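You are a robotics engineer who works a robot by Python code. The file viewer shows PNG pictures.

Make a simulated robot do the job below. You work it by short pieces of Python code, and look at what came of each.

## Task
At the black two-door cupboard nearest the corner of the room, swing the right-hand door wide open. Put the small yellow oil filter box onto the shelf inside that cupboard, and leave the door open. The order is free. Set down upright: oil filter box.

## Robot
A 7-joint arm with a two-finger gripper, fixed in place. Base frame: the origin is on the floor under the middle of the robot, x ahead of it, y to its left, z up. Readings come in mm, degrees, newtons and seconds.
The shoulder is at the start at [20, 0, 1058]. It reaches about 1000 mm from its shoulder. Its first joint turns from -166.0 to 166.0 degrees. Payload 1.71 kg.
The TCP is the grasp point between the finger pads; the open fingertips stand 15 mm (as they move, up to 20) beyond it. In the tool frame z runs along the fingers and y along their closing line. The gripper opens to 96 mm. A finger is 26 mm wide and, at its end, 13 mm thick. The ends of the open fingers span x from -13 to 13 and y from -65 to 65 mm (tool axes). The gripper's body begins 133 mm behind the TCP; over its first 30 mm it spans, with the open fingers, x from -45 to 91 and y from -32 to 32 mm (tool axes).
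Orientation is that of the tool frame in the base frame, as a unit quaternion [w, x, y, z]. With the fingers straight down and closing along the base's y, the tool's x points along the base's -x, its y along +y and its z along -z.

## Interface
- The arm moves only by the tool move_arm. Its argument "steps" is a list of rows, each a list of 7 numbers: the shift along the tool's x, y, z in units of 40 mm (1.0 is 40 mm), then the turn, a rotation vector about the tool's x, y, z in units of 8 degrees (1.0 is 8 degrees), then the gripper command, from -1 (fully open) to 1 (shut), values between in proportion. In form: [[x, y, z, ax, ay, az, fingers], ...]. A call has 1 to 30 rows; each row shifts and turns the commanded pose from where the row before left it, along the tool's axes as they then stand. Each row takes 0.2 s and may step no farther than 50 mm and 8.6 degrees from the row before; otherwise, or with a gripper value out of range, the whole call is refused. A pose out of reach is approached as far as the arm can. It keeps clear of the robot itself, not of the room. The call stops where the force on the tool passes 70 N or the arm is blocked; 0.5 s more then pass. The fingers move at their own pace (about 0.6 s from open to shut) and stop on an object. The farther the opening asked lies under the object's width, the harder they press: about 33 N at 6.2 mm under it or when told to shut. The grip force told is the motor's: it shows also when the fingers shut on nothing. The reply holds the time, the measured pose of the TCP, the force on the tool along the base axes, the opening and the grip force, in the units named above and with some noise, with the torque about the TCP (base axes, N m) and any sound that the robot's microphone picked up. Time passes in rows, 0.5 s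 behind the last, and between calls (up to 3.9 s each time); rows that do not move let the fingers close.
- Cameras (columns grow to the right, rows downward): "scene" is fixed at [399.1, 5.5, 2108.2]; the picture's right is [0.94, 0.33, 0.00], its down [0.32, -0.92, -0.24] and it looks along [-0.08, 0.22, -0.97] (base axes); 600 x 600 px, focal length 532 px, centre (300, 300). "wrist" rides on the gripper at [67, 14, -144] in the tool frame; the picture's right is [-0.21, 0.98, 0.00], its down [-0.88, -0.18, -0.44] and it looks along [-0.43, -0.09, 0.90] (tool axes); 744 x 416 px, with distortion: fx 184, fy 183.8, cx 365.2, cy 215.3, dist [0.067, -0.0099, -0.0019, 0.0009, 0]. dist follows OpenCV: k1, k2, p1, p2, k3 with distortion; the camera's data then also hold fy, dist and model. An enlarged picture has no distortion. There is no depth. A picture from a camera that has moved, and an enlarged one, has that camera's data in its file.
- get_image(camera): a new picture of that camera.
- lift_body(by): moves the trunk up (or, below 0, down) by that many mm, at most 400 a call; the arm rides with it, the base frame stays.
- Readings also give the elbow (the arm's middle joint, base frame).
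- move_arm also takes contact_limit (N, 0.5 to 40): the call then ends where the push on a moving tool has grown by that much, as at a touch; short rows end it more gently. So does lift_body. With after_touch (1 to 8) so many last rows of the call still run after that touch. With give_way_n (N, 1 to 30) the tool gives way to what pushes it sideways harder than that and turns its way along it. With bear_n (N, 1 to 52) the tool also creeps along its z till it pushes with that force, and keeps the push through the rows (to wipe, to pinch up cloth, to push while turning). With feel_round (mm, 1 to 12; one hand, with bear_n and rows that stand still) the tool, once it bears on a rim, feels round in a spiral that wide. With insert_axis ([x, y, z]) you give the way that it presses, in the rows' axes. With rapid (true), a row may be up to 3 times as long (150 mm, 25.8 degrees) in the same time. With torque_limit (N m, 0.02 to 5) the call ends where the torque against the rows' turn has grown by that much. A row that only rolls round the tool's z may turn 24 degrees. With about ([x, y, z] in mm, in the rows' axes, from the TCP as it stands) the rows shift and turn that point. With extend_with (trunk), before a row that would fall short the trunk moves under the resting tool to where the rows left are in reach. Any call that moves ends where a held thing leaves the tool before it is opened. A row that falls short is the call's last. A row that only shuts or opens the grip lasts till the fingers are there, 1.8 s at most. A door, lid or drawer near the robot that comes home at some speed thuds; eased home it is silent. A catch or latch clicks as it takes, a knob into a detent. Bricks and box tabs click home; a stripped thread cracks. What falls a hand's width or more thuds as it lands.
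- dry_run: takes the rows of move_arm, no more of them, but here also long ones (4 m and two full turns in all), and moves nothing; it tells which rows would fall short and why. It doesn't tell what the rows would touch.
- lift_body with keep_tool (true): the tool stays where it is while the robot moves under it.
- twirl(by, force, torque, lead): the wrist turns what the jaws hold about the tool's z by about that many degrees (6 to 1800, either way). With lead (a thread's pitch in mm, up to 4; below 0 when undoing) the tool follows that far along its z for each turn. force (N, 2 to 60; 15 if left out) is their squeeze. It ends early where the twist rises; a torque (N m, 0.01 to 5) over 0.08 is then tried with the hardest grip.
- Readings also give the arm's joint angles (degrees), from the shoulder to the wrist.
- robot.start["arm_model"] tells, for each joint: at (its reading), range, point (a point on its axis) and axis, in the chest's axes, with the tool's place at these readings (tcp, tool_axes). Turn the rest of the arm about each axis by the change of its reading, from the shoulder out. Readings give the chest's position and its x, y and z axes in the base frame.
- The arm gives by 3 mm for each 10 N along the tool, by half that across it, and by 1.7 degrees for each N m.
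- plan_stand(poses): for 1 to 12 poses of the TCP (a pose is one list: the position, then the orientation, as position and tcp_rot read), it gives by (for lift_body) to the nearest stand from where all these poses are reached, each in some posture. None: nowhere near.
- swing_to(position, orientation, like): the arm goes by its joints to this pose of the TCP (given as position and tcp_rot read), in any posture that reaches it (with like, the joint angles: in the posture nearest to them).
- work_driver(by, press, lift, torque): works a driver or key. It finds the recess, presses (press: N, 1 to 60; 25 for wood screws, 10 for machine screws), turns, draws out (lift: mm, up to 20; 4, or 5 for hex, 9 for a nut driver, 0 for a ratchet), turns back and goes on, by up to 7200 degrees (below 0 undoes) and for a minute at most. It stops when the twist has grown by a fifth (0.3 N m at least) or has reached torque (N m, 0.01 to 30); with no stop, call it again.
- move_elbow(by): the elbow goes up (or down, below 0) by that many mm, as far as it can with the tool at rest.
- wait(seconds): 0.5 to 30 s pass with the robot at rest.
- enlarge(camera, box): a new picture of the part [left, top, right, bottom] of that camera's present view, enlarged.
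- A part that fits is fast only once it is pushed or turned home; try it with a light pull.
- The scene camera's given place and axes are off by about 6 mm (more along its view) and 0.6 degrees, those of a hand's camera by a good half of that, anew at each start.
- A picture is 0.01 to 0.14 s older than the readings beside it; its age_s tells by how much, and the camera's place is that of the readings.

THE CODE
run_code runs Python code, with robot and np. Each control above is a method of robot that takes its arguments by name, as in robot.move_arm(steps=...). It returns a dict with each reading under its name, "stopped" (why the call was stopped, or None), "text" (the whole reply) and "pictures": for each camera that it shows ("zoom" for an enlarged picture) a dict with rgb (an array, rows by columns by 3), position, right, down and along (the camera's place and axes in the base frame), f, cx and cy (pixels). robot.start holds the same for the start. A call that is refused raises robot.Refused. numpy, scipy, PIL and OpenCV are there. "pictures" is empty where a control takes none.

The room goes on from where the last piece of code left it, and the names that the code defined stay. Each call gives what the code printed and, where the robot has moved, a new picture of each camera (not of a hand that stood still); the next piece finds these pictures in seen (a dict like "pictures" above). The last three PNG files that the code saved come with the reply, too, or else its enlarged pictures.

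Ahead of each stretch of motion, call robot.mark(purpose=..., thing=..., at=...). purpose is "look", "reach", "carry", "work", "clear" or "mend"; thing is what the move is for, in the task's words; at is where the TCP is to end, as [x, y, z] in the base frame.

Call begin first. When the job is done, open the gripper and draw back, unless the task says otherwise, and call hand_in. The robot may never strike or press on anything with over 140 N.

Request:
begin()

```text
The code runs in /workdir/runs/start0.
t: 0.0
position: [325.2, 401.7, 1166.4]
tcp_rot: [0.0, 0.0, 1.0, 0.001]
contact_force: [0.0, -0.1, 0.0]
torque: [-0.01, -0.04, -0.01]
grip_width: 95.6
grasp_force: 0.0
joint angles: [-50.8, 16.4, 5.5, 80.9, -2.3, 82.2, 56.4]
elbow: [111.6, 120.2, 1432.4]
trunk travel left (down, up): [-137.0, 249.0]
chest position: [16.9, 0.7, 1057.4]
chest axes: [[0.9999, 0.0, -0.0165], [0.0, 1.0, 0.0], [0.0165, 0.0, 0.9999]]
at 0 s; pictures: scene, wrist
```

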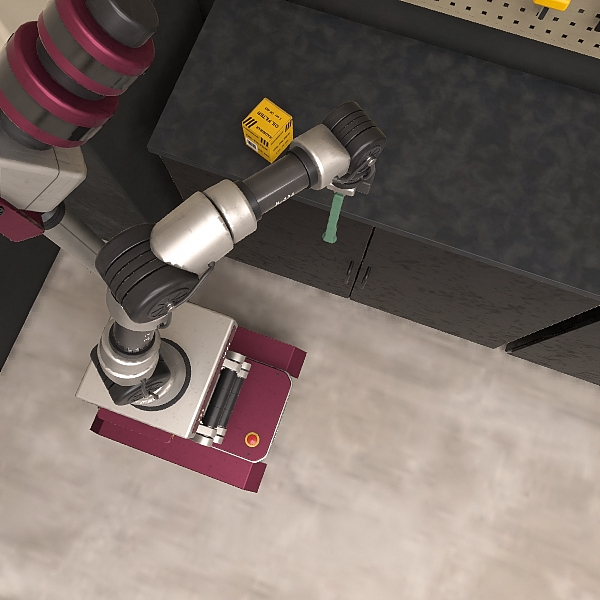

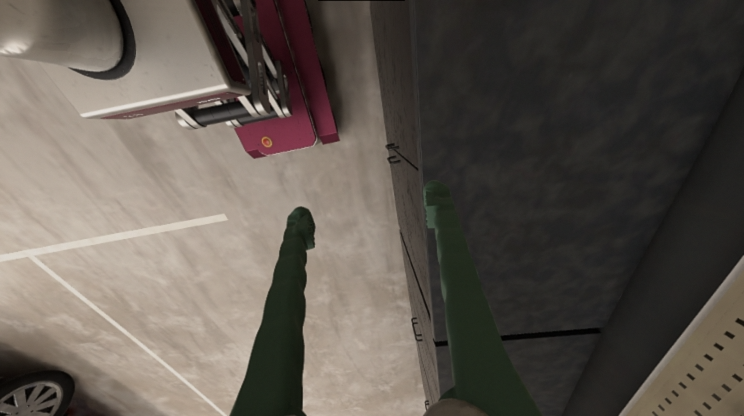

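```python
import json
from PIL import Image
s=robot.start
for k,v in s.items():
    if k!='pictures': print(k, v)
for c,p in s['pictures'].items():
    print(c,{k:v for k,v in p.items() if k!='rgb'})
a=robot.enlarge(camera='scene',box=[220,80,320,180]); 
print(a['text']); print({k:v for k,v in a['pictures']['zoom'].items() if k!='rgb'})
b=robot.enlarge(camera='scene',box=[310,210,410,310])
c=robot.enlarge(camera='wrist',box=[350,110,450,210])
```

```text
stopped None
text t: 0.0
position: [325.2, 401.7, 1166.4]
tcp_rot: [0.0, 0.0, 1.0, 0.001]
contact_force: [0.0, -0.1, 0.0]
torque: [-0.01, -0.04, -0.01]
grip_width: 95.6
grasp_force: 0.0
joint angles: [-50.8, 16.4, 5.5, 80.9, -2.3, 82.2, 56.4]
elbow: [111.6, 120.2, 1432.4]
trunk travel left (down, up): [-137.0, 249.0]
chest position: [16.9, 0.7, 1057.4]
chest axes: [[0.9999, 0.0, -0.0165], [0.0, 1.0, 0.0], [0.0165, 0.0, 0.9999]]
t 0.0
position [325.2, 401.7, 1166.4]
tcp_rot [0.0, 0.0, 1.0, 0.001]
contact_force [0.0, -0.1, 0.0]
torque [-0.01, -0.04, -0.01]
grip_width 95.6
grasp_force 0.0
joint angles [-50.8, 16.4, 5.5, 80.9, -2.3, 82.2, 56.4]
elbow [111.6, 120.2, 1432.4]
trunk travel left (down, up) [-137.0, 249.0]
chest position [16.9, 0.7, 1057.4]
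chest axes [[0.9999, 0.0, -0.0165], [0.0, 1.0, 0.0], [0.0165, 0.0, 0.9999]]
arm_model {'at': [-50.82, 16.45, 5.5, 80.88, -2.29, 82.18, 56.36], 'range': [[-164.0, 164.0], [-84.0, 118.0], [-147.0, 147.0], [2.0, 147.0], [-164.0, 164.0], [-115.0, 115.0], [-172.0, 172.0]], 'point': [[5.3, 0.0, -168.9], [2.5, -0.1, 0.5], [22.2, 26.5, 116.6], [88.7, 119.1, 377.2], [151.2, 211.7, 402.8], [278.0, 401.1, 375.9], [280.3, 401.2, 306.0]], 'axis': [[0.0165, 0.0, -0.9999], [-0.7751, 0.6317, -0.0128], [0.163, 0.2195, 0.9619], [-0.83, 0.5575, 0.0134], [0.5524, 0.8253, -0.1171], [-0.8324, 0.5535, -0.0263], [0.0325, 0.0013, -0.9995]], 'slides': [False, False, False, False, False, False, False], 'tcp': [286.4, 401.4, 119.1], 'tool_axes': [[-0.9995, -0.0006, -0.0325], [-0.0006, 1.0, 0.0013], [0.0325, 0.0013, -0.9995]]}
scene {'position': array([ 399.1,    5.5, 2108.2]), 'right': array([0.9435, 0.3314, 0.    ]), 'down': array([ 0.322 , -0.9168, -0.2362]), 'along': array([-0.0783,  0.2229, -0.9717]), 'f': 531.9, 'cx': 300.0, 'cy': 300.0, 'age_s': 0.055}
wrist {'position': array([ 257.1,  414.9, 1310.9]), 'right': array([0.2046, 0.9789, 0.0012]), 'down': array([ 0.8766, -0.1837,  0.4448]), 'along': array([ 0.4355, -0.09  , -0.8957]), 'f': 184.0, 'cx': 365.2, 'cy': 215.3, 'fy': 183.8, 'dist': array([ 0.067 , -0.0099, -0.0019,  0.0009,  0.    ]), 'model': 'radial', 'age_s': 0.042}
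6.00 times; it has an f, cx and cy of its own
{'position': array([ 399.1,    5.5, 2108.2]), 'right': array([0.9435, 0.3314, 0.    ]), 'down': array([ 0.322 , -0.9168, -0.2362]), 'along': array([-0.0783,  0.2229, -0.9717]), 'f': 3191.1, 'cx': 480.0, 'cy': 1320.0, 'age_s': 0.055}
at 0 s; pictures: 002_zoom.png, 003_zoom.png, 004_zoom.png
```

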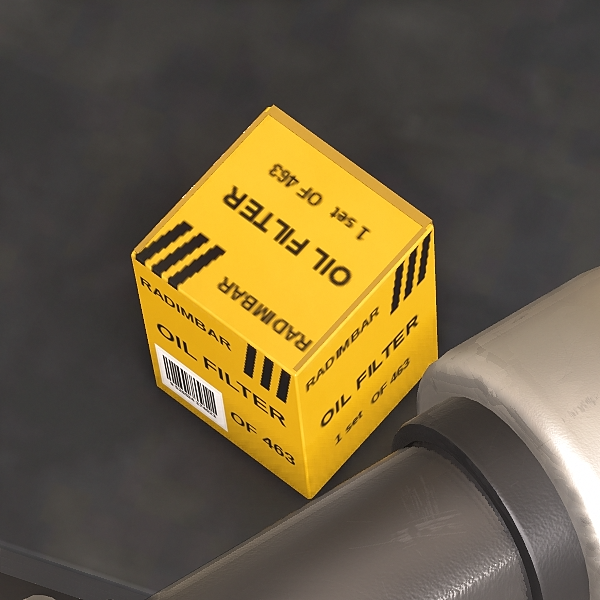

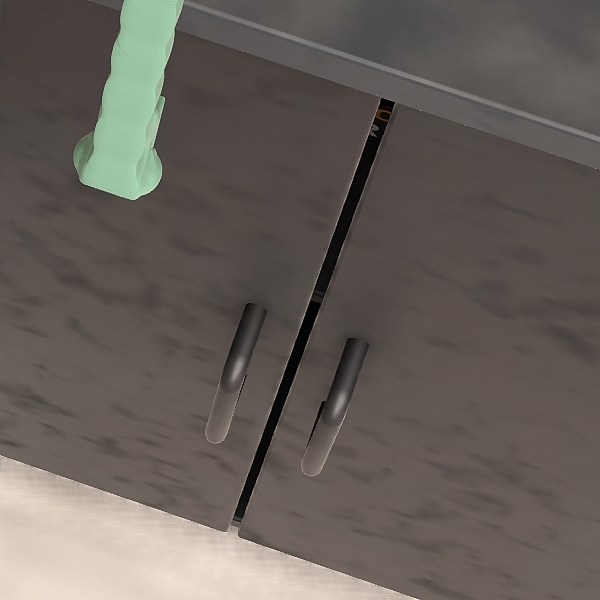

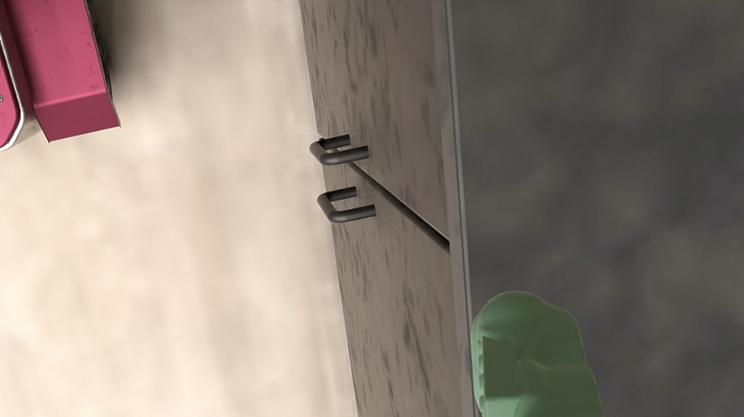

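```python
import cv2
from scipy.spatial.transform import Rotation as Rot
np.set_printoptions(precision=1,suppress=True)
def ray(p,u,v):
    if 'dist' in p and p['dist'] is not None:
        K=np.array([[p['f'],0,p['cx']],[0,p.get('fy',p['f']),p['cy']],[0,0,1]])
        x,y=cv2.undistortPointsIter(np.array([[[u,v]]],float),K,np.array(p['dist']),None,None,(3,100,1e-9))[0,0]
    else:
        x=(u-p['cx'])/p['f']; y=(v-p['cy'])/p.get('fy',p['f'])
    d=np.array(p['along'])+x*np.array(p['right'])+y*np.array(p['down'])
    return np.array(p['position'],float), d/np.linalg.norm(d)
def proj(p,X):
    X=np.atleast_2d(np.array(X,float))-p['position']
    c=np.stack([X@p['right'],X@p['down'],X@p['along']],1)
    if 'dist' in p and p['dist'] is not None:
        K=np.array([[p['f'],0,p['cx']],[0,p.get('fy',p['f']),p['cy']],[0,0,1]])
        return cv2.projectPoints(c,np.zeros(3),np.zeros(3),K,np.array(p['dist']))[0][:,0]
    return np.stack([p['cx']+p['f']*c[:,0]/c[:,2],p['cy']+p.get('fy',p['f'])*c[:,1]/c[:,2]],1)
def tri(*rs):
    A=np.zeros((3,3));b=np.zeros(3)
    for o,d in rs:
        M=np.eye(3)-np.outer(d,d);A+=M;b+=M@o
    X=np.linalg.solve(A,b)
    return X,[round(float(np.linalg.norm(np.cross(X-o,d))),1) for o,d in rs]
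def onplane(r,ax,val):
    o,d=r; return o+d*(val-o[ax])/d[ax]
ZA=a['pictures']['zoom'];ZB=b['pictures']['zoom'];ZC=c['pictures']['zoom']
S0=s['pictures']['scene'];W0=s['pictures']['wrist']
print({k:v for k,v in ZC.items() if k!='rgb'})
print('R top root',tri(ray(ZB,357,342),ray(ZC,374,210)))
print('L top root',tri(ray(ZB,256,307),ray(ZC,367,152)))
print('R top bend',tri(ray(ZB,334,415),ray(ZC,333,217)))
print('R bot bend',tri(ray(ZB,311,468),ray(ZC,322,199)))
print('L top bend',tri(ray(ZB,231,381),ray(ZC,326,160)))
print('gap bottom',tri(ray(ZB,234,532),ray(ZC,320,136)))
for bx in ([480,280,600,400],[130,120,250,240],[0,100,300,400]):
    robot.enlarge(camera='scene',box=bx)
```

```text
{'position': array([ 257.1,  414.9, 1310.9]), 'right': array([0.2, 1. , 0. ]), 'down': array([ 0.9, -0.2,  0.4]), 'along': array([ 0.4, -0.1, -0.9]), 'f': 784.3, 'cx': 226.1, 'cy': 438.8, 'age_s': 0.042}
R top root (array([434.2, 537. , 512.7]), [9.4, 9.4])
L top root (array([377.8, 535. , 522.7]), [9.6, 9.6])
R top bend (array([434. , 496.2, 509.9]), [10.0, 10.0])
R bot bend (array([434. , 496.3, 405.1]), [9.7, 9.7])
L top bend (array([377.9, 495.7, 515.3]), [9.1, 9.1])
gap bottom (array([406.5, 533.8,  79.6]), [10.6, 10.6])
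at 0 s; pictures: 005_zoom.png, 006_zoom.png, 007_zoom.png
```

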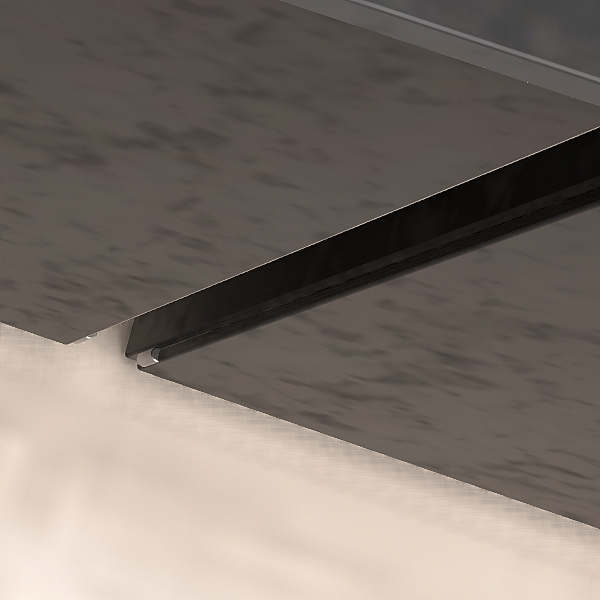

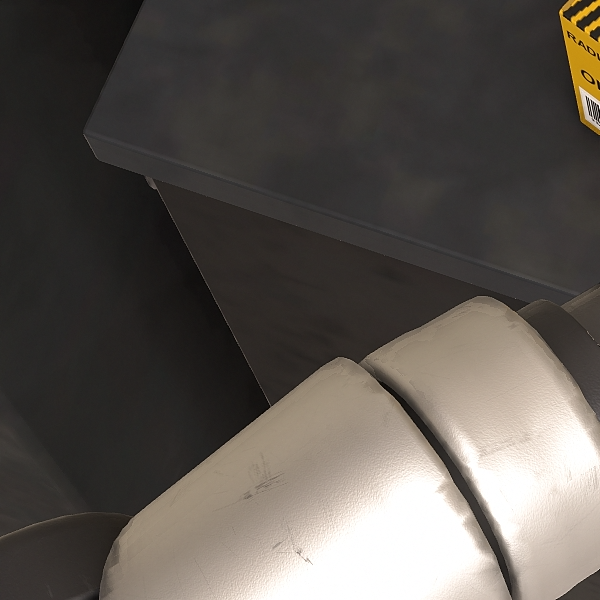

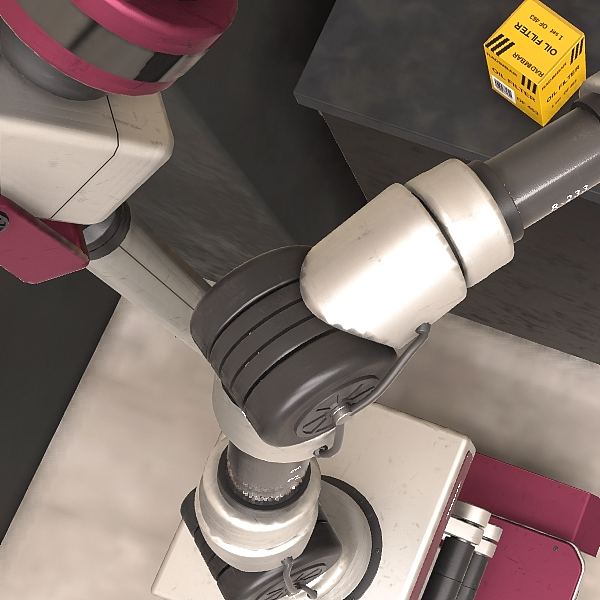

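```python
for name,(u,v) in dict(door_br=(480+67/5,280+345/5),door_r_edge=(600,280+127/5),gap_top=(310+387/6,210+98/6),gap_bot=(310+234/6,210+532/6),shelf_in_gap=(310+317/6,210+298/6),ldoor_tl=(130+155/5,120+180/5),ldoor_edge=(130+269/5,120+403/5)).items():
    print(name,onplane(ray(S0,u,v),1,535))
for z in (850,880,900,920):
    print(z,'counter corner',onplane(ray(S0,130+83/5,120+132/5),2,z),'edge',onplane(ray(S0,410,210+140/6),2,z),onplane(ray(S0,600,280+84/5),2,z), 'wrist',onplane(ray(ZC,452,0),2,z),onplane(ray(ZC,470,300),2,z))
d=robot.enlarge(camera='wrist',box=[340,180,520,380])
e=robot.enlarge(camera='wrist',box=[300,0,600,170])
f=robot.enlarge(camera='scene',box=[180,280,340,500])
```

```text
door_br [1001.2  535.    76.7]
door_r_edge [1003.4  535.   820.4]
gap_top [411.5 535.  853.6]
gap_bot [415.3 535.   97.5]
shelf_in_gap [413.1 535.  585. ]
ldoor_tl [-168.3  535.   858.1]
ldoor_edge [-167.9  535.   582.1]
850 counter corner [-218.4  551.5  850. ] edge [501.2 548.2 850. ] [985.1 544.1 850. ] wrist [258.7 533.6 850. ] [419.9 531.7 850. ]
880 counter corner [-203.6  538.5  880. ] edge [498.8 535.2 880. ] [971.1 531.2 880. ] wrist [258.6 525.9 880. ] [409.3 524.1 880. ]
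900 counter corner [-193.8  529.8  900. ] edge [497.2 526.6 900. ] [961.8 522.7 900. ] wrist [258.5 520.7 900. ] [402.2 519.1 900. ]
920 counter corner [-184.   521.1  920. ] edge [495.5 518.  920. ] [952.5 514.1 920. ] wrist [258.5 515.6 920. ] [395.1 514.  920. ]
at 0 s; pictures: 008_zoom.png, 009_zoom.png, 010_zoom.png
```

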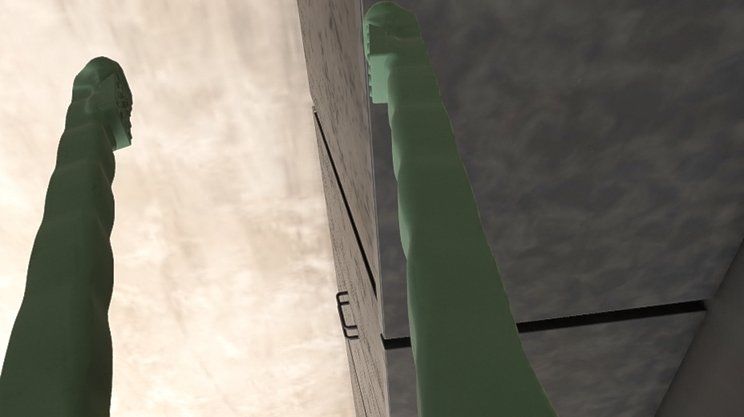

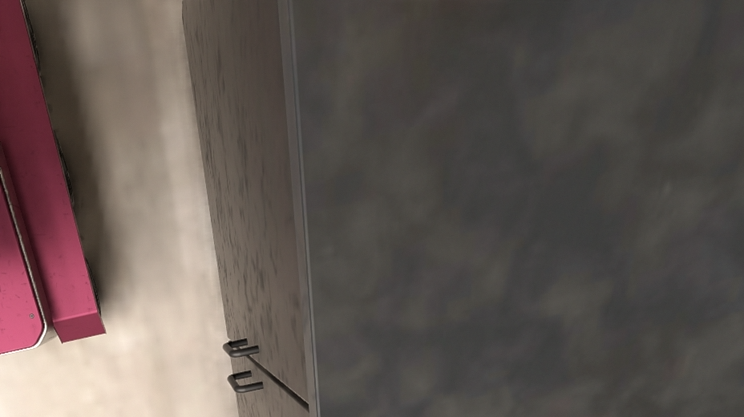

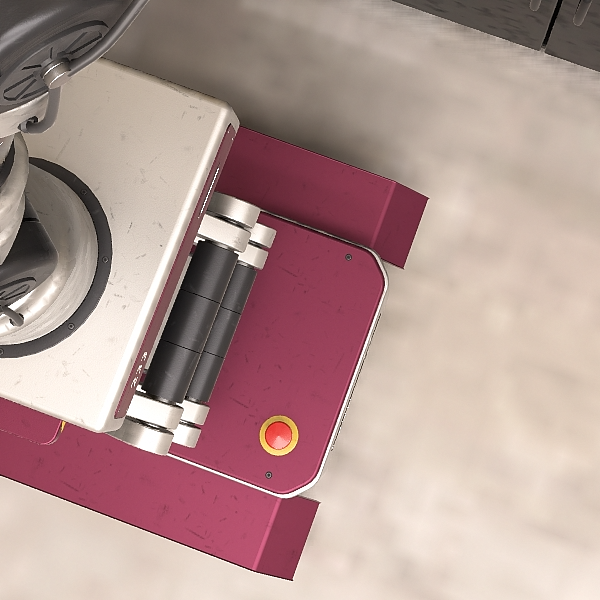

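```python
from scipy.optimize import least_squares
from scipy.spatial.transform import Slerp
obs={( -1,-1,1):(132,255),(1,-1,1):(297,373),(1,1,1):(434,222),(-1,1,1):(272,105),(-1,-1,0):(157,386),(1,-1,0):(309,499)}
def boxpt(p,k,z0):
    x,y,yaw,w,d,h=p
    c_,s_=np.cos(np.radians(yaw)),np.sin(np.radians(yaw))
    a_,b_=k[0]*w/2,k[1]*d/2
    return np.array([x+c_*a_-s_*b_,y+s_*a_+c_*b_,z0+k[2]*h])
for z0 in (900,920,940):
    r=least_squares(lambda p:np.concatenate([proj(ZA,boxpt(p,k,z0))[0]-v for k,v in obs.items()]),[35,650,-17,80,80,100])
    print(z0,r.x,np.abs(r.fun).max())
AM=s['arm_model']
def fk(q,chest=None,axes=None):
    chest=np.array(last['chest position'] if chest is None else chest); A=np.array(last['chest axes'] if axes is None else axes).T
    R=np.eye(3);t=np.zeros(3);pts=[]
    for i in range(7):
        p=np.array(AM['point'][i]);ax=np.array(AM['axis'][i]);ax=ax/np.linalg.norm(ax)
        pts.append(R@p+t)
        Ri=Rot.from_rotvec(ax*np.radians(q[i]-AM['at'][i])).as_matrix()
        t=R@(p-Ri@p)+t;R=R@Ri
    tcp=R@np.array(AM['tcp'])+t; T=R@np.array(AM['tool_axes']).T
    return chest+A@tcp,A@T,[chest+A@p for p in pts]
last=s
print(fk(s['joint angles']))
def q2R(q): return Rot.from_quat([q[1],q[2],q[3],q[0]]).as_matrix()
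def R2q(R):
    q=Rot.from_matrix(R).as_quat(); return [float(q[3]),float(q[0]),float(q[1]),float(q[2])]
def ori(az,pitch,camup=False):
    a_,p_=np.radians(az),np.radians(pitch)
    z=np.array([np.cos(p_)*np.cos(a_),np.cos(p_)*np.sin(a_),-np.sin(p_)])
    y=np.array([-np.sin(a_),np.cos(a_),0])
    if camup:y=-y
    return np.stack([np.cross(y,z),y,z],1)
print(ori(0,90))
H=np.array([997,540.])
def handle(th,z=470,h0=np.array([430,496.])):
    c_,s_=np.cos(np.radians(th)),np.sin(np.radians(th)); v=h0-H
    return np.array([H[0]+c_*v[0]-s_*v[1],H[1]+s_*v[0]+c_*v[1],z])
def pose(p,R): return [float(x) for x in p]+R2q(R)
for nm,ps in dict(h0=[pose(handle(0),ori(80,25))],h30=[pose(handle(30),ori(70,25))],h55=[pose(handle(55),ori(58,25))],h62=[pose(handle(62),ori(55,25))],h66=[pose(handle(66,485),ori(50,30))],push=[pose([965,0,760],ori(0,12))],box=[pose([35,650,990],ori(73,35))],shelf=[pose([560,660,540],ori(60,35))]).items():
    print(nm,robot.plan_stand(poses=ps)['text'])
```

```text
900 [ 93.6 644.3 -19.4  82.6  84.7  98.7] 1.1410193092639247
920 [ 98.6 633.7 -19.4  81.2  83.3  97. ] 1.141019358099129
940 [103.7 623.1 -19.4  79.9  81.9  95.4] 1.1410192926994114
(array([ 305.2,  401.7, 1172.1]), array([[-1.,  0.,  0.],
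       [ 0.,  1.,  0.],
       [-0.,  0., -1.]]), [array([ 19.4,   0.7, 888.4]), array([  19.4,    0.6, 1057.9]), array([  41. ,   27.1, 1173.7]), array([ 111.6,  119.5, 1433.2]), array([ 174.6,  212.1, 1457.9]), array([ 301. ,  401.5, 1429. ]), array([ 302.2,  401.6, 1359.1])])
[[-1. -0.  0.]
 [ 0.  1.  0.]
 [-0.  0. -1.]]
h0 by: -100.0
h30 by: -100.0
h55 by: -100.0
h62 by: None
h66 by: None
push by: None
box by: 0.0
shelf by: -100.0
at 0 s; pictures: scene, wrist
```

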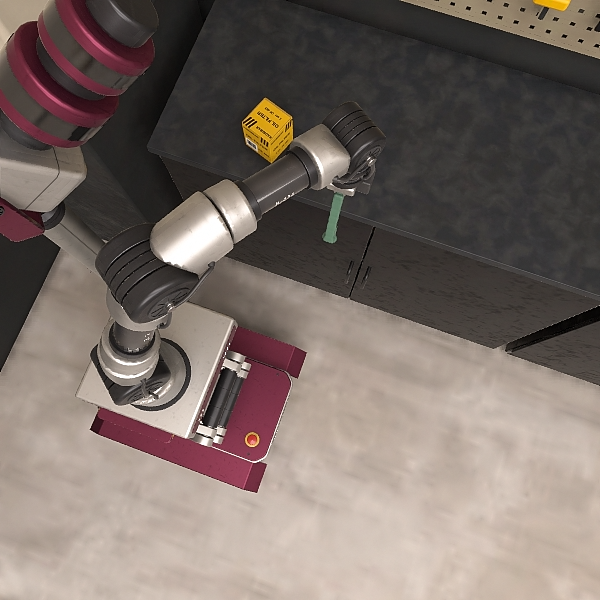

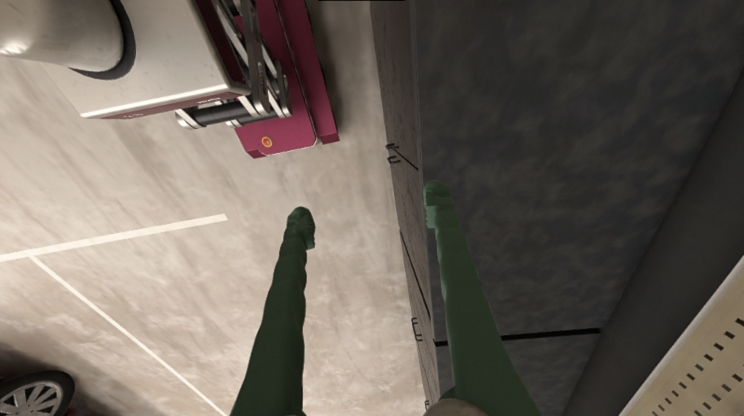

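```python
P=np.array(s['position']);R0=q2R(s['tcp_rot'])
for loc in ([0,-65,15],[0,-48,15],[0,-61,0],[13,-56,0],[-13,-56,0],[0,56,15]):
    print(loc,proj(ZB,P+R0@np.array(loc)),proj(S0,P+R0@np.array(loc)),proj(W0,P+R0@np.array(loc)))
g=robot.enlarge(camera='scene',box=[290,150,390,250])
TILT=Rot.from_rotvec([0,0.0165,0]).as_matrix()
def fk2(q,dz=0):
    p,R,pts=fk(q,chest=np.array(s['chest position'])+[0,0,dz],axes=s['chest axes'])
    return TILT@p,TILT@R,[TILT@x for x in pts]
lo=np.array([r_[0] for r_ in AM['range']]);hi=np.array([r_[1] for r_ in AM['range']])
def ik(p,R,q0,dz=0,w=0.02):
    def f(q):
        pp,RR,_=fk2(q,dz)
        return np.concatenate([pp-p,np.degrees(Rot.from_matrix(RR@R.T).as_rotvec())*4,w*(q-q0)])
    r=least_squares(f,np.clip(q0,lo+.01,hi-.01),bounds=(lo,hi))
    return r.x,np.linalg.norm(r.fun[:6])
q=np.array(s['joint angles'])
def seg(p0,R0,p1,R1,n):
    sl=Slerp([0,1],Rot.from_matrix([R0,R1]))
    return [(np.array(p0)+(np.array(p1)-np.array(p0))*t,sl(t).as_matrix()) for t in np.linspace(0,1,n+1)[1:]]
path=seg(P-[0,0,137],R0,handle(0)-90*ori(80,25)[:,2],ori(80,25),8)+[(handle(t,475),ori(80-t*25/62,25)) for t in (0,10,20,30,40,50,55,60,62)]
path+=seg(path[-1][0],path[-1][1],[700,60,600],ori(20,25),3)+seg([700,60,600],ori(20,25),[985,20,760],ori(2,10),5)
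for p_,R_ in path:
    q,e_=ik(p_,R_,q,-137); pts=fk2(q,-137)[2]
    print(p_,q,round(e_,1),'elb',pts[3],'wr',pts[5])
```

```text
[0, -65, 15] [[ 66.6 219.3]] [[321.1 246.5]] [[300.5 218.4]]
[0, -48, 15] [[ 83.9 171.4]] [[324.  238.6]] [[317.4 215.2]]
[0, -61, 0] [[ 72.5 191.9]] [[322.1 242. ]] [[299.4 225.3]]
[13, -56, 0] [[ 38.3 164.6]] [[316.4 237.4]] [[299.5 211.4]]
[-13, -56, 0] [[117.1 190.6]] [[329.5 241.8]] [[309.7 236.3]]
[0, 56, 15] [[ 186.8 -114.2]] [[341.1 191. ]] [[426.5 194.3]]
[336.5 403.4 964.2] [-49.3  13.6   6.2  96.7  -4.3  60.7  48.1] 0.0 elb [ 123.8  103.1 1301.3] wr [ 308.6  375.7 1218.1]
[347.9 405.2 899.1] [-47.1  13.4   7.2 110.4  -6.1  38.5  40.1] 0.0 elb [ 126.1   99.3 1301.8] wr [ 297.2  346.8 1144.1]
[359.2 406.9 833.9] [-43.   16.8   9.4 121.6  -9.1  15.3  32.4] 0.0 elb [ 148.4  109.6 1292.9] wr [ 292.1  316.  1064.7]
[370.5 408.7 768.7] [-40.9  24.6   8.2 129.6 -15.1  -8.8  26.2] 0.0 elb [ 189.8  137.1 1268. ] wr [294.  284.9 980.5]
[381.8 410.4 703.5] [-39.1  36.6   5.1 132.9 -20.4 -32.   16.9] 0.0 elb [ 247.5  173.7 1217.5] wr [303.4 255.  892.5]
[393.2 412.2 638.4] [-35.9  50.9   2.8 130.6 -28.  -51.1   7.1] 0.0 elb [ 310.   199.3 1140. ] wr [320.3 227.7 801.7]
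[404.5 413.9 573.2] [-32.6  65.3   0.4 122.6 -37.7 -64.1  -1.1] 0.0 elb [ 358.   206.7 1048.7] wr [344.5 204.4 709.3]
[415.8 415.7 508. ] [-30.4  78.7  -2.3 109.5 -48.  -72.2  -6.1] 0.0 elb [383.1 202.7 955.8] wr [375.3 186.3 616.6]
[430. 496. 475.] [-35.3  83.7   1.3  95.4 -43.9 -63.7  -1.4] 0.0 elb [364.  235.2 920.8] wr [389.5 266.7 583.6]
[446.3 398.2 475. ] [-28.   83.4  -2.7 104.  -46.6 -72.2  -4.8] 0.0 elb [392.5 188.9 922.8] wr [389.7 172.3 583.6]
[479.2 304.7 475. ] [-20.   83.9  -8.  106.1 -52.  -77.6  -4.1] 0.0 elb [416.3 134.  919.3] wr [407.   83.3 583.6]
[528.  218.4 475. ] [-12.3  84.6 -13.2 102.1 -57.7 -79.9   0.8] 0.0 elb [431.3  78.5 914.5] wr [440.3   2.6 583.5]
[590.9 141.8 475. ] [ -5.6  86.  -17.4  92.5 -62.  -79.7   9.5] 0.0 elb [437.7  28.9 905.4] wr [488.3 -67.2 583.5]
[666.2  77.4 475. ] [  0.1  89.  -20.2  77.2 -64.8 -77.1  21.7] 0.0 elb [437.1 -13.1 884.4] wr [ 549.2 -124.   583.5]
[707.8  50.3 475. ] [  2.7  91.7 -21.3  66.9 -65.9 -74.8  29.3] 0.0 elb [433.9 -32.2 866. ] wr [ 583.8 -146.8  583.5]
[751.6  27.  475. ] [  5.4  95.8 -22.5  53.5 -67.3 -71.6  38.5] 0.0 elb [427.  -51.5 838.2] wr [ 620.7 -165.6  583.5]
[769.7  18.7 475. ] [  6.7  98.1 -23.2  46.6 -68.  -70.   43.1] 0.0 elb [422.2 -60.1 822.5] wr [ 636.  -172.   583.5]
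[746.4  32.5 516.7] [  0.4  84.8 -20.3  76.3 -53.8 -68.6  29.2] 0.0 elb [438.6 -15.7 914.6] wr [ 577.  -127.3  625.2]
[723.2  46.2 558.3] [ -5.   75.6 -18.5  95.3 -38.3 -68.   21.5] 0.0 elb [434.1  23.6 978.6] wr [525.  -76.  666.9]
[700.  60. 600.] [-11.2  67.9 -16.9 109.1 -21.6 -67.2  17.2] 0.0 elb [ 418.1   65.  1031.4] wr [481.1 -19.6 708.5]
[757.  52. 632.] [-10.9  66.7 -16.8 101.6 -19.  -60.8  19.4] 0.0 elb [ 416.1   62.4 1039.5] wr [528.3 -14.6 728.3]
[814.  44. 664.] [-10.5  66.8 -16.8  92.5 -16.  -53.9  21. ] 0.0 elb [ 416.6   59.9 1039.1] wr [576.9  -9.  747.6]
[871.  36. 696.] [-10.   68.2 -16.9  81.6 -12.6 -46.4  21.9] 0.0 elb [ 419.9   56.9 1029.3] wr [627.   -2.7 766.7]
[928.  28. 728.] [ -9.2  71.4 -17.4  67.8  -8.6 -37.7  22.1] 0.0 elb [ 426.1   52.4 1007.4] wr [678.8   4.  785.7]
[985.  20. 760.] [ -7.8  77.6 -18.7  48.3  -2.8 -26.2  20.8] 0.0 elb [434.3  43.1 964.7] wr [732.1  11.2 804.6]
at 0 s; pictures: 020_zoom.png
```

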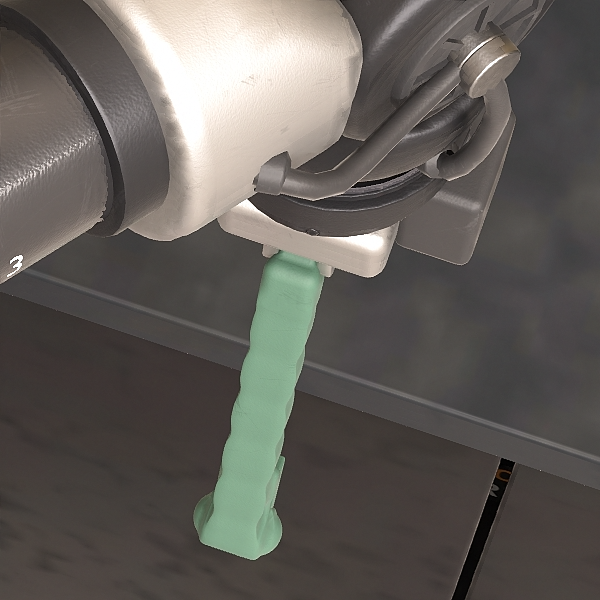

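```python
def G(w): return float(np.clip(1-w/48,-1,1))
def cur(r=None):
    r=r or last
    return np.array(r['position'],float),q2R(r['tcp_rot'])
def rows_from(p0,R0,poses,grips):
    out=[]
    if np.isscalar(grips): grips=[grips]*len(poses)
    for (p,R),g_ in zip(poses,grips):
        dp=R0.T@(np.array(p)-p0)/40; dr=np.degrees(Rot.from_matrix(R0.T@R).as_rotvec())/8
        out.append([float(x) for x in (*dp,*dr,g_)]); p0,R0=np.array(p),R
    return out
from scipy.interpolate import CubicSpline,PchipInterpolator
def resample(fn,step=42,astep=7.5,ease=True):
    ts=np.linspace(0,1,401);ps=[fn(t) for t in ts]
    c_=[0]
    for (p0,R0),(p1,R1) in zip(ps[:-1],ps[1:]):
        c_.append(c_[-1]+max(np.linalg.norm(p1-p0)/step,np.degrees(Rot.from_matrix(R0.T@R1).magnitude())/astep,1e-9))
    L=c_[-1]
    n=1
    while True:
        w=np.array([min(1,(i+1)*0.36,(n-i)*0.36) if ease else 1 for i in range(n)])
        if w.sum()>=L:break
        n+=1
    u=np.cumsum(w)/w.sum()*L
    return [fn(float(np.clip(np.interp(x,c_,ts),0,1))) for x in u]
def through(wps,**k):
    ps=np.array([w[0] for w in wps],float);Rs=Rot.from_matrix([w[1] for w in wps])
    d_=[0]
    for i in range(1,len(wps)):
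        d_.append(d_[-1]+max(np.linalg.norm(ps[i]-ps[i-1]),2*np.degrees((Rs[i-1].inv()*Rs[i]).magnitude()),1e-3))
    d_=np.array(d_)/d_[-1]
    cs=PchipInterpolator(d_,ps);sl=Slerp(d_,Rs)
    return resample(lambda t:(cs(t),sl(t).as_matrix()),**k)
def go(poses,grips,start=None,**k):
    global last,cmd
    p0,R0=start or cur()
    rows=rows_from(p0,R0,poses,grips)
    last=robot.move_arm(steps=rows,**k); cmd=poses[-1]
    print(len(rows),'rows; aim',poses[-1][0]);print(last['text']);return last
Rh=ori(80,25); hp=np.array([424,496,465.]); pre=hp-85*Rh[:,2]
robot.mark(purpose='reach',thing='right-hand door handle',at=[float(x) for x in pre])
last=robot.lift_body(by=-135);print(last['text'])
p0,R0=cur()
poses=through([(p0,R0),(np.array([392,372,610.]),ori(72,34)),(pre,Rh)])
print(len(poses))
gr=[G(w) for w in np.interp(np.arange(len(poses)),[0,8],[90,42])]
dr=robot.dry_run(steps=rows_from(p0,R0,poses,gr));print(dr)
```

```text
t: 2.2
position: [324.6, 401.6, 1031.9]
tcp_rot: [-0.001, 0.0, 1.0, 0.001]
contact_force: [0.1, 0.7, 0.5]
torque: [0.02, 0.04, 0.0]
grip_width: 95.6
grasp_force: 0.0
joint angles: [-50.6, 16.5, 5.5, 80.7, -2.2, 82.2, 56.1]
elbow: [110.5, 118.5, 1297.5]
trunk travel left (down, up): [-2.0, 384.0]
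chest position: [14.3, 0.1, 922.7]
chest axes: [[0.9999, 0.0, -0.0165], [0.0, 1.0, -0.0001], [0.0165, 0.0001, 0.9999]]
17
{'stopped': None, 'text': 'every row is in reach', 'every row is in reach': '', 'pictures': {}}
at 2 s; pictures: scene, wrist
```

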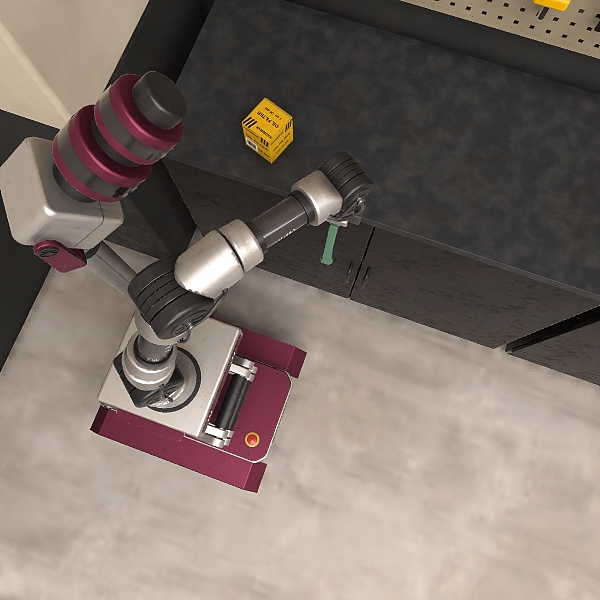

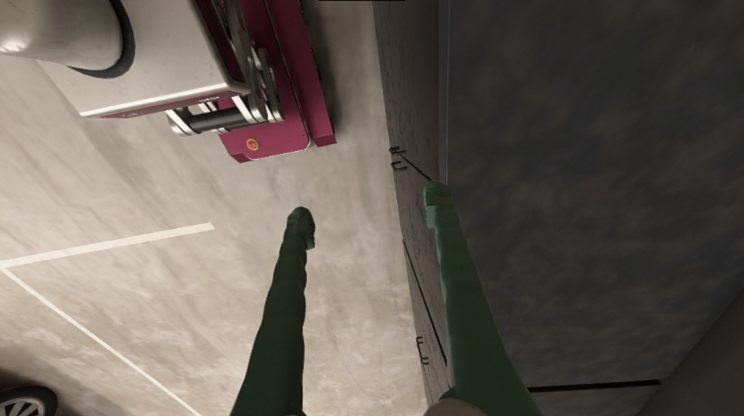

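```python
S1=seen['scene'];W1=seen['wrist']
ZD=robot.enlarge(camera='wrist',box=[350,110,470,210])['pictures']['zoom']
go(poses,gr,start=(p0,R0))
ZE=robot.enlarge(camera='wrist',box=[250,110,490,290])['pictures']['zoom']
```

```text
17 rows; aim [410.6 420.1 500.9]
t: 6.7
position: [412.2, 421.3, 502.5]
tcp_rot: [0.41, -0.544, 0.646, 0.345]
contact_force: [-0.3, 0.1, 0.2]
torque: [0.01, -0.03, -0.03]
grip_width: 42.2
grasp_force: 0.0
joint angles: [-21.8, 80.3, 8.0, 108.8, -50.1, -63.9, -14.2]
elbow: [391.0, 155.9, 954.5]
joints allow a turn about the tool's z of: [310.0, -230.0]
trunk travel left (down, up): [-2.0, 384.0]
chest position: [16.7, -0.2, 924.3]
chest axes: [[0.9999, 0.0001, -0.0166], [-0.0001, 1.0, 0.0], [0.0166, 0.0, 0.9999]]
at 7 s; pictures: scene, wrist, 024_zoom.png, 026_zoom.png
```

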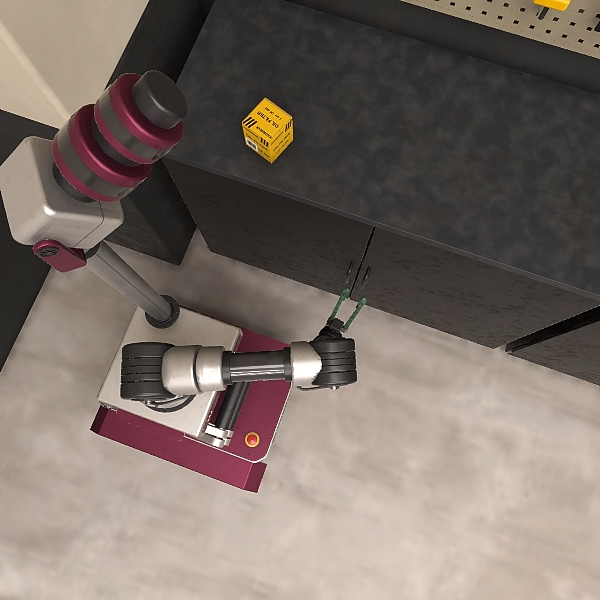

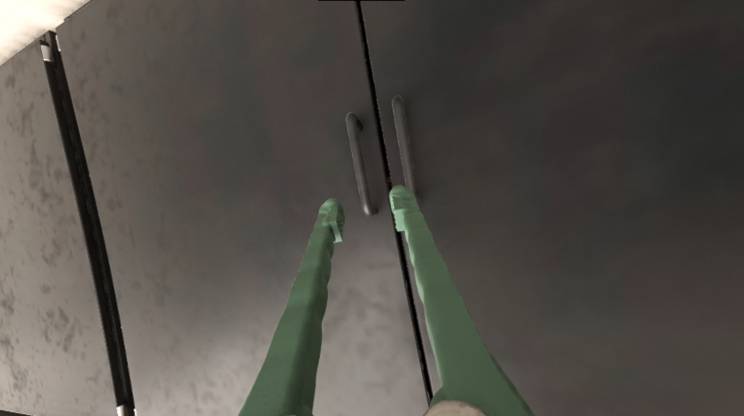

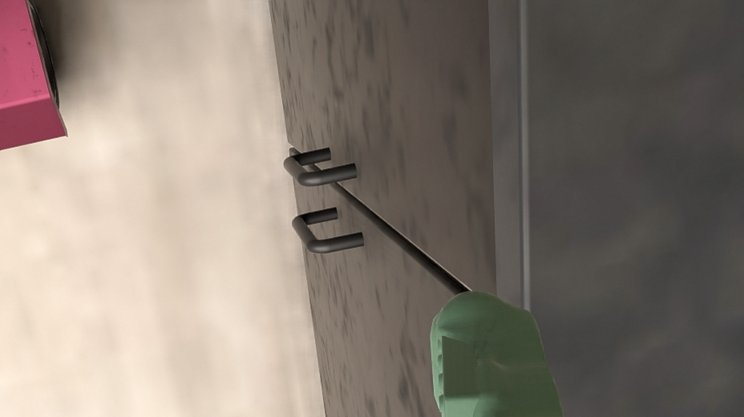

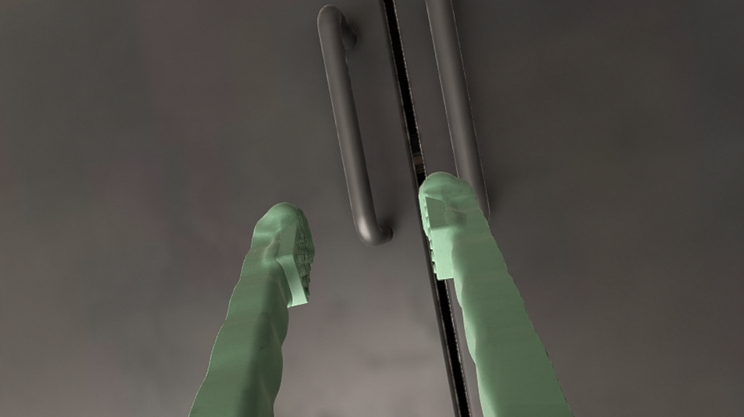

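```python
W2=seen['wrist'];S2=seen['scene']
print('top bend',tri(ray(ZE,370,233),ray(ZD,315,246),ray(ZC,333,217)))
print('bot bend',tri(ray(ZE,330,19),ray(ZD,299,221),ray(ZC,322,199)))
print('top root',tri(ray(ZE,383,231),ray(ZD,362,239),ray(ZC,374,210)))
print('bot root',tri(ray(ZE,346,40),ray(ZD,336,213),ray(ZC,356,191)))
print('mid',[onplane(ray(ZE,u,v),1,497) for u,v in ((338,75),(348,130),(360,190))])
print('diam',np.linalg.norm(onplane(ray(ZE,336,132),1,497)-onplane(ray(ZE,360,128),1,497)))
print('shelf in gap',[onplane(ray(ZE,418,160),1,y) for y in (555,575,600)])
ZF=robot.enlarge(camera='wrist',box=[0,10,110,80])['pictures']['zoom']
ZG=robot.enlarge(camera='wrist',box=[70,346,180,416])['pictures']['zoom']
ZH=robot.enlarge(camera='scene',box=[300,240,400,340])['pictures']['zoom']
P,R=cur()
print(proj(ZH,[P+R@np.array(l) for l in ([0,-29,15],[0,29,15],[0,-29,0],[0,29,0])]))
print(proj(ZE,[P+R@np.array(l) for l in ([0,-21,15],[0,21,15],[0,-21,0],[0,21,0])]))
```

```text
top bend (array([426.8, 491.7, 501.5]), [1.6, 1.0, 1.6])
bot bend (array([428. , 493.1, 385.2]), [2.7, 1.1, 2.2])
top root (array([428.6, 532.4, 501.7]), [1.8, 1.0, 1.0])
bot root (array([428.9, 531.6, 380.7]), [1.7, 0.8, 1.0])
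mid [array([427.6, 497. , 413.3]), array([427.9, 497. , 443.6]), array([427.5, 497. , 477. ])]
diam 13.758307587847057
shelf in gap [array([399.6, 555. , 459.6]), array([401.7, 575. , 456.6]), array([404.3, 600. , 452.9])]
[[350.6 371.6]
 [252.  318.9]
 [339.7 391. ]
 [240.7 337.9]]
[[308.8 231.2]
 [411.3 211.4]
 [304.4 248.2]
 [415.5 227. ]]
at 7 s; pictures: 028_zoom.png, 029_zoom.png, 030_zoom.png
```

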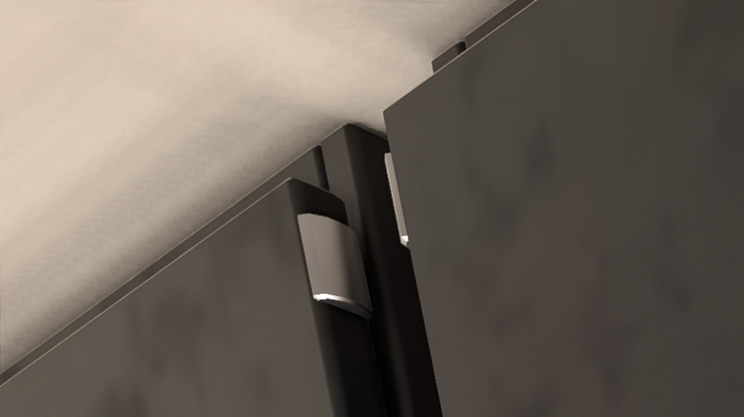

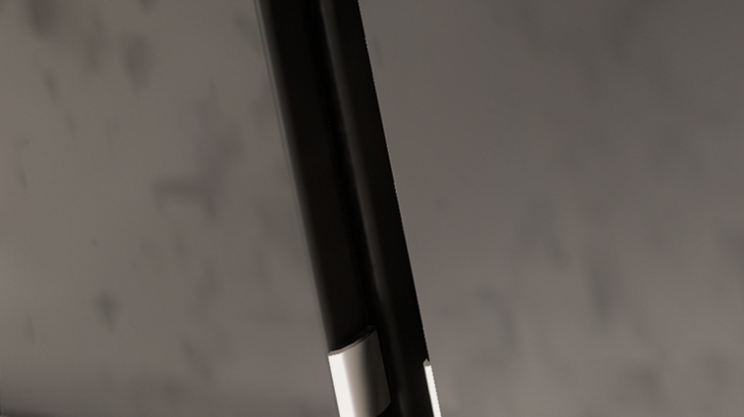

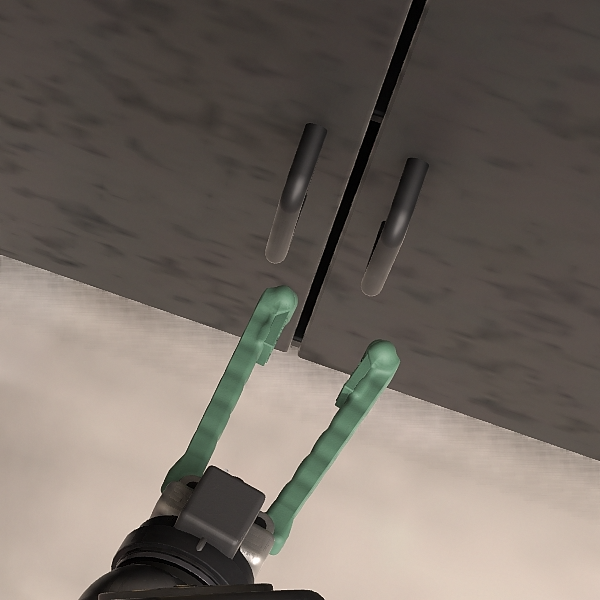

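```python
def z2s(box,u,v):
    k=(box[2]-box[0])/600; return (box[0]+u*k,box[1]+v*k)
bB=[310,210,410,310];bH=[300,240,400,340]
P0,R00=cur(s)
cal=[(P0+R00@np.array([0,-57,0]),z2s(bB,117,165)),
     (P+R@np.array([0,-29,0]),z2s(bH,377,363)),(P+R@np.array([0,29,0]),z2s(bH,275,309)),
     (np.array([428.6,532,501.7]),z2s(bB,357,342)),(np.array([427.5,492.5,500]),z2s(bB,334,417)),(np.array([428,493,385.]),z2s(bB,311,466))]
def adj(p,x):
    Rm=Rot.from_rotvec(np.radians(x[:3])).as_matrix()
    o=dict(p);o['position']=np.array(p['position'])+x[3:]
    for k in ('right','down','along'):o[k]=Rm@p[k]
    return o
def fitcal():
    r=least_squares(lambda x:np.concatenate([(proj(adj(S0,x),X)[0]-uv)/0.5 for X,uv in cal]+[x[:3]/0.5,x[3:]/6]),np.zeros(6))
    print(np.round(r.x,2).tolist(),r.fun);return r.x
CX=fitcal();SC=adj(S0,CX)
for name,(u,v) in dict(door_br=(480+67/5,280+345/5),door_r_edge=(600,280+127/5),gap_top=(310+387/6,210+98/6),gap_bot=(310+234/6,210+532/6),ldoor_tl=(130+155/5,120+180/5),ldoor_edge=(130+269/5,120+403/5)).items():
    print(name,onplane(ray(SC,u,v),1,532))
print(onplane(ray(ZF,384,112),1,532),onplane(ray(ZG,428,355),1,532),tri(ray(ZF,384,112),ray(SC,480+67/5,280+345/5)))
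print('shelf',tri(ray(ZE,418,160),ray(SC,310+317/6,210+298/6)))
H=np.array([978,541.]);h0=np.array([427.5,493.])
def arc(t0,t1,z=468,**k):
    return resample(lambda t:(handle(t0+(t1-t0)*t,z,h0),ori(80-(t0+(t1-t0)*t)*24/60,25)),**k)
ps=[(handle(0,468,h0),Rh)]+arc(0,60,step=30)
print(len(ps),robot.dry_run(steps=rows_from(*cur(),ps,1))['text'])
```

```text
[-0.6, 0.27, 0.14, -4.67, -0.36, 5.69] [-0.1 -0.5 -1.1  2.2 -0.   2.5  0.8 -0.5 -0.  -2.7  0.3 -0.8 -1.2  0.5
  0.3 -0.8 -0.1  0.9]
door_br [1005.6  532.     5.9]
door_r_edge [1002.3  532.   794.4]
gap_top [399.8 532.  828.4]
gap_bot [400.2 532.   25.3]
ldoor_tl [-193.1  532.   832.5]
ldoor_edge [-197.2  532.   541.5]
[1011.8  532.    16.5] [1024.5  532.   820.9] (array([999.9, 527.1,  25.6]), [0.0, 0.0])
shelf (array([400.4, 561.4, 458.6]), [0.1, 0.1])
23 every row is in reach
at 7 s; pictures: scene, wrist
```

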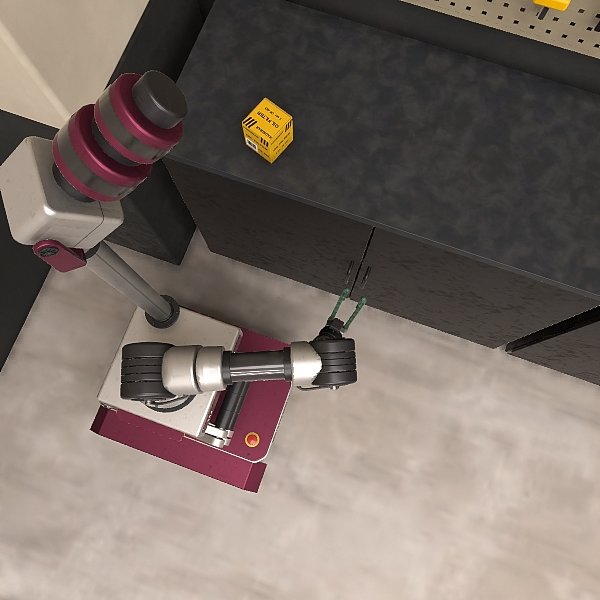

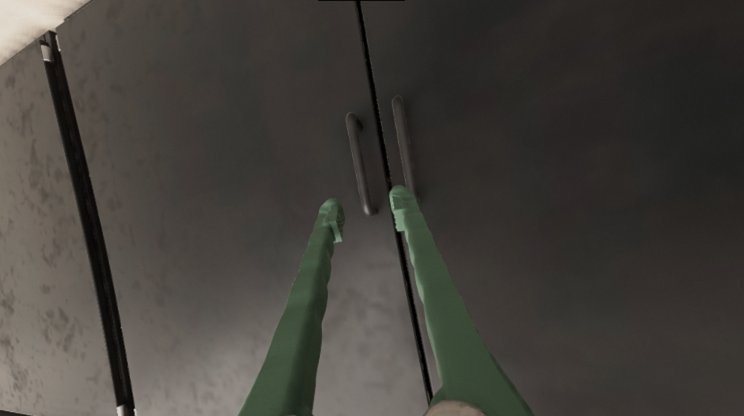

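```python
H=np.array([997,538.]);h0=np.array([427.5,493.5])
hp=handle(0,468,h0)
robot.mark(purpose='reach',thing='right-hand door handle',at=[float(x) for x in hp])
ps=through([cmd,(hp-[1,1,1],Rh)],step=30)
gr=[G(42)]*len(ps)+[1]
go(ps+[ps[-1]],gr,start=cmd)
robot.enlarge(camera='scene',box=[320,240,400,320])
robot.enlarge(camera='wrist',box=[290,150,450,270])
for t in (58,60,62,64):
    ps=arc(0,t,step=30);print(t,len(ps),robot.dry_run(steps=rows_from(hp,Rh,ps,1))['text'])
```

```text
6 rows; aim [426.5 492.5 467. ]
t: 8.8
position: [427.0, 493.9, 469.3]
tcp_rot: [0.412, -0.543, 0.645, 0.344]
contact_force: [0.4, -0.6, -0.1]
torque: [0.07, 0.0, 0.02]
grip_width: 8.6
grasp_force: 32.9
joint angles: [-26.8, 85.7, 11.2, 95.0, -47.6, -56.9, -10.0]
elbow: [376.4, 189.2, 917.4]
joints allow a turn about the tool's z of: [280.0, -230.0]
trunk travel left (down, up): [-2.0, 384.0]
chest position: [16.7, -0.2, 924.3]
chest axes: [[0.9999, 0.0, -0.0167], [0.0, 1.0, -0.0001], [0.0167, 0.0001, 0.9999]]
58 22 every row is in reach
60 22 every row is in reach
62 23 every row is in reach
64 24 every row is in reach
at 9 s; pictures: scene, wrist, 034_zoom.png, 035_zoom.png
```

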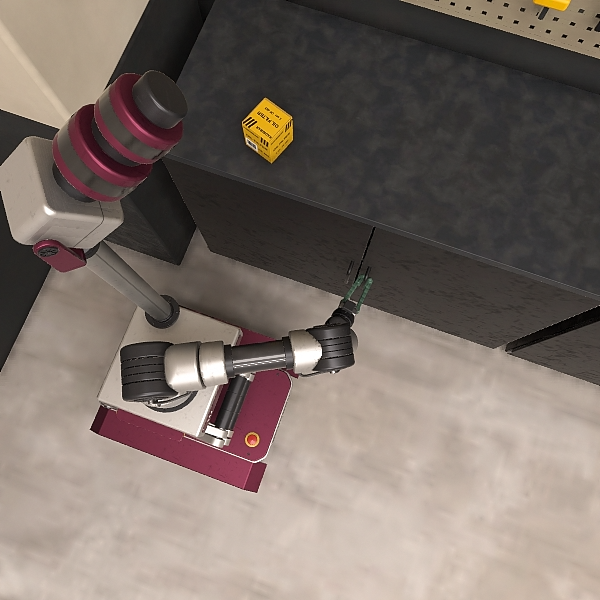

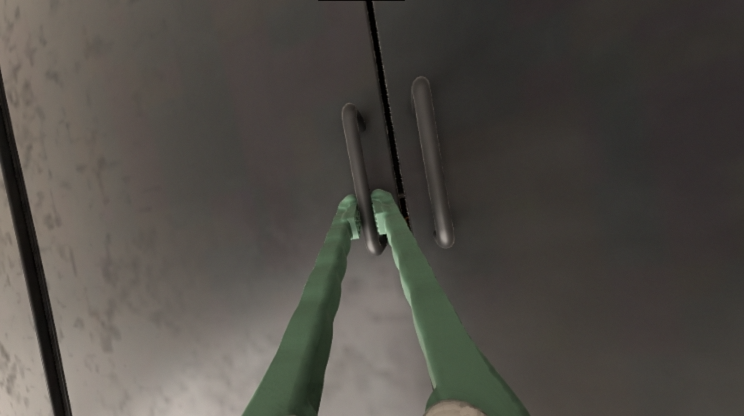

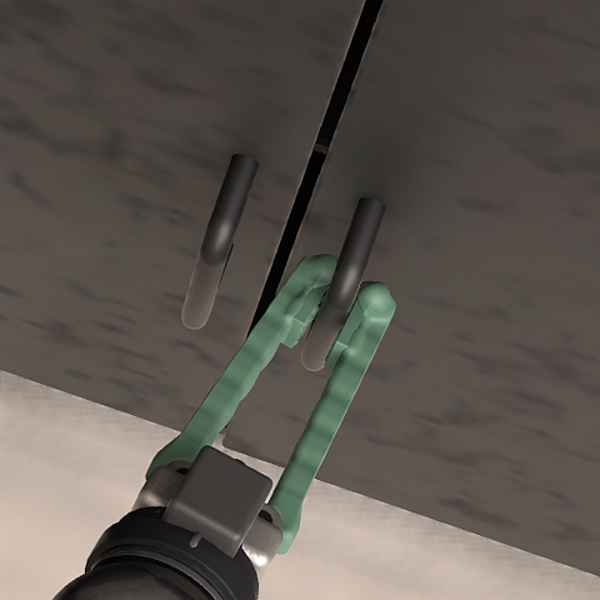

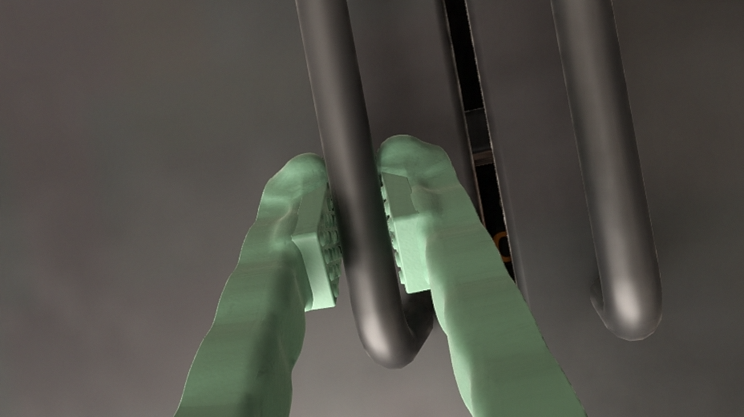

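```python
h0=cmd[0][:2].copy();hz=cmd[0][2]
def dpose(t): return (handle(t,hz,h0),ori(80-t*24/60,25))
robot.mark(purpose='work',thing='right-hand door',at=[float(x) for x in dpose(60)[0]])
ts=[0.4,1.1,2.2,3.8,5.8,8.2,11,14,17,20,22.7,24.8,26]
go([dpose(t) for t in ts],1,start=cmd)
robot.enlarge(camera='wrist',box=[290,150,450,270]);
```

```text
13 rows; aim [504.2 247.  467. ]
t: 11.8
position: [505.5, 249.2, 470.0]
tcp_rot: [0.444, -0.484, 0.688, 0.309]
contact_force: [8.1, 4.8, 3.0]
torque: [0.07, -0.14, 0.2]
grip_width: 7.9
grasp_force: 32.9
joint angles: [-6.0, 84.0, -1.9, 103.7, -61.5, -71.0, -7.7]
elbow: [421.2, 45.6, 925.1]
joints allow a turn about the tool's z of: [360.0, -220.0]
trunk travel left (down, up): [-2.0, 384.0]
chest position: [15.3, -0.4, 918.8]
chest axes: [[0.9999, 0.0, -0.0168], [0.0, 1.0, -0.0001], [0.0168, 0.0001, 0.9999]]
at 12 s; pictures: scene, wrist, 042_zoom.png
```

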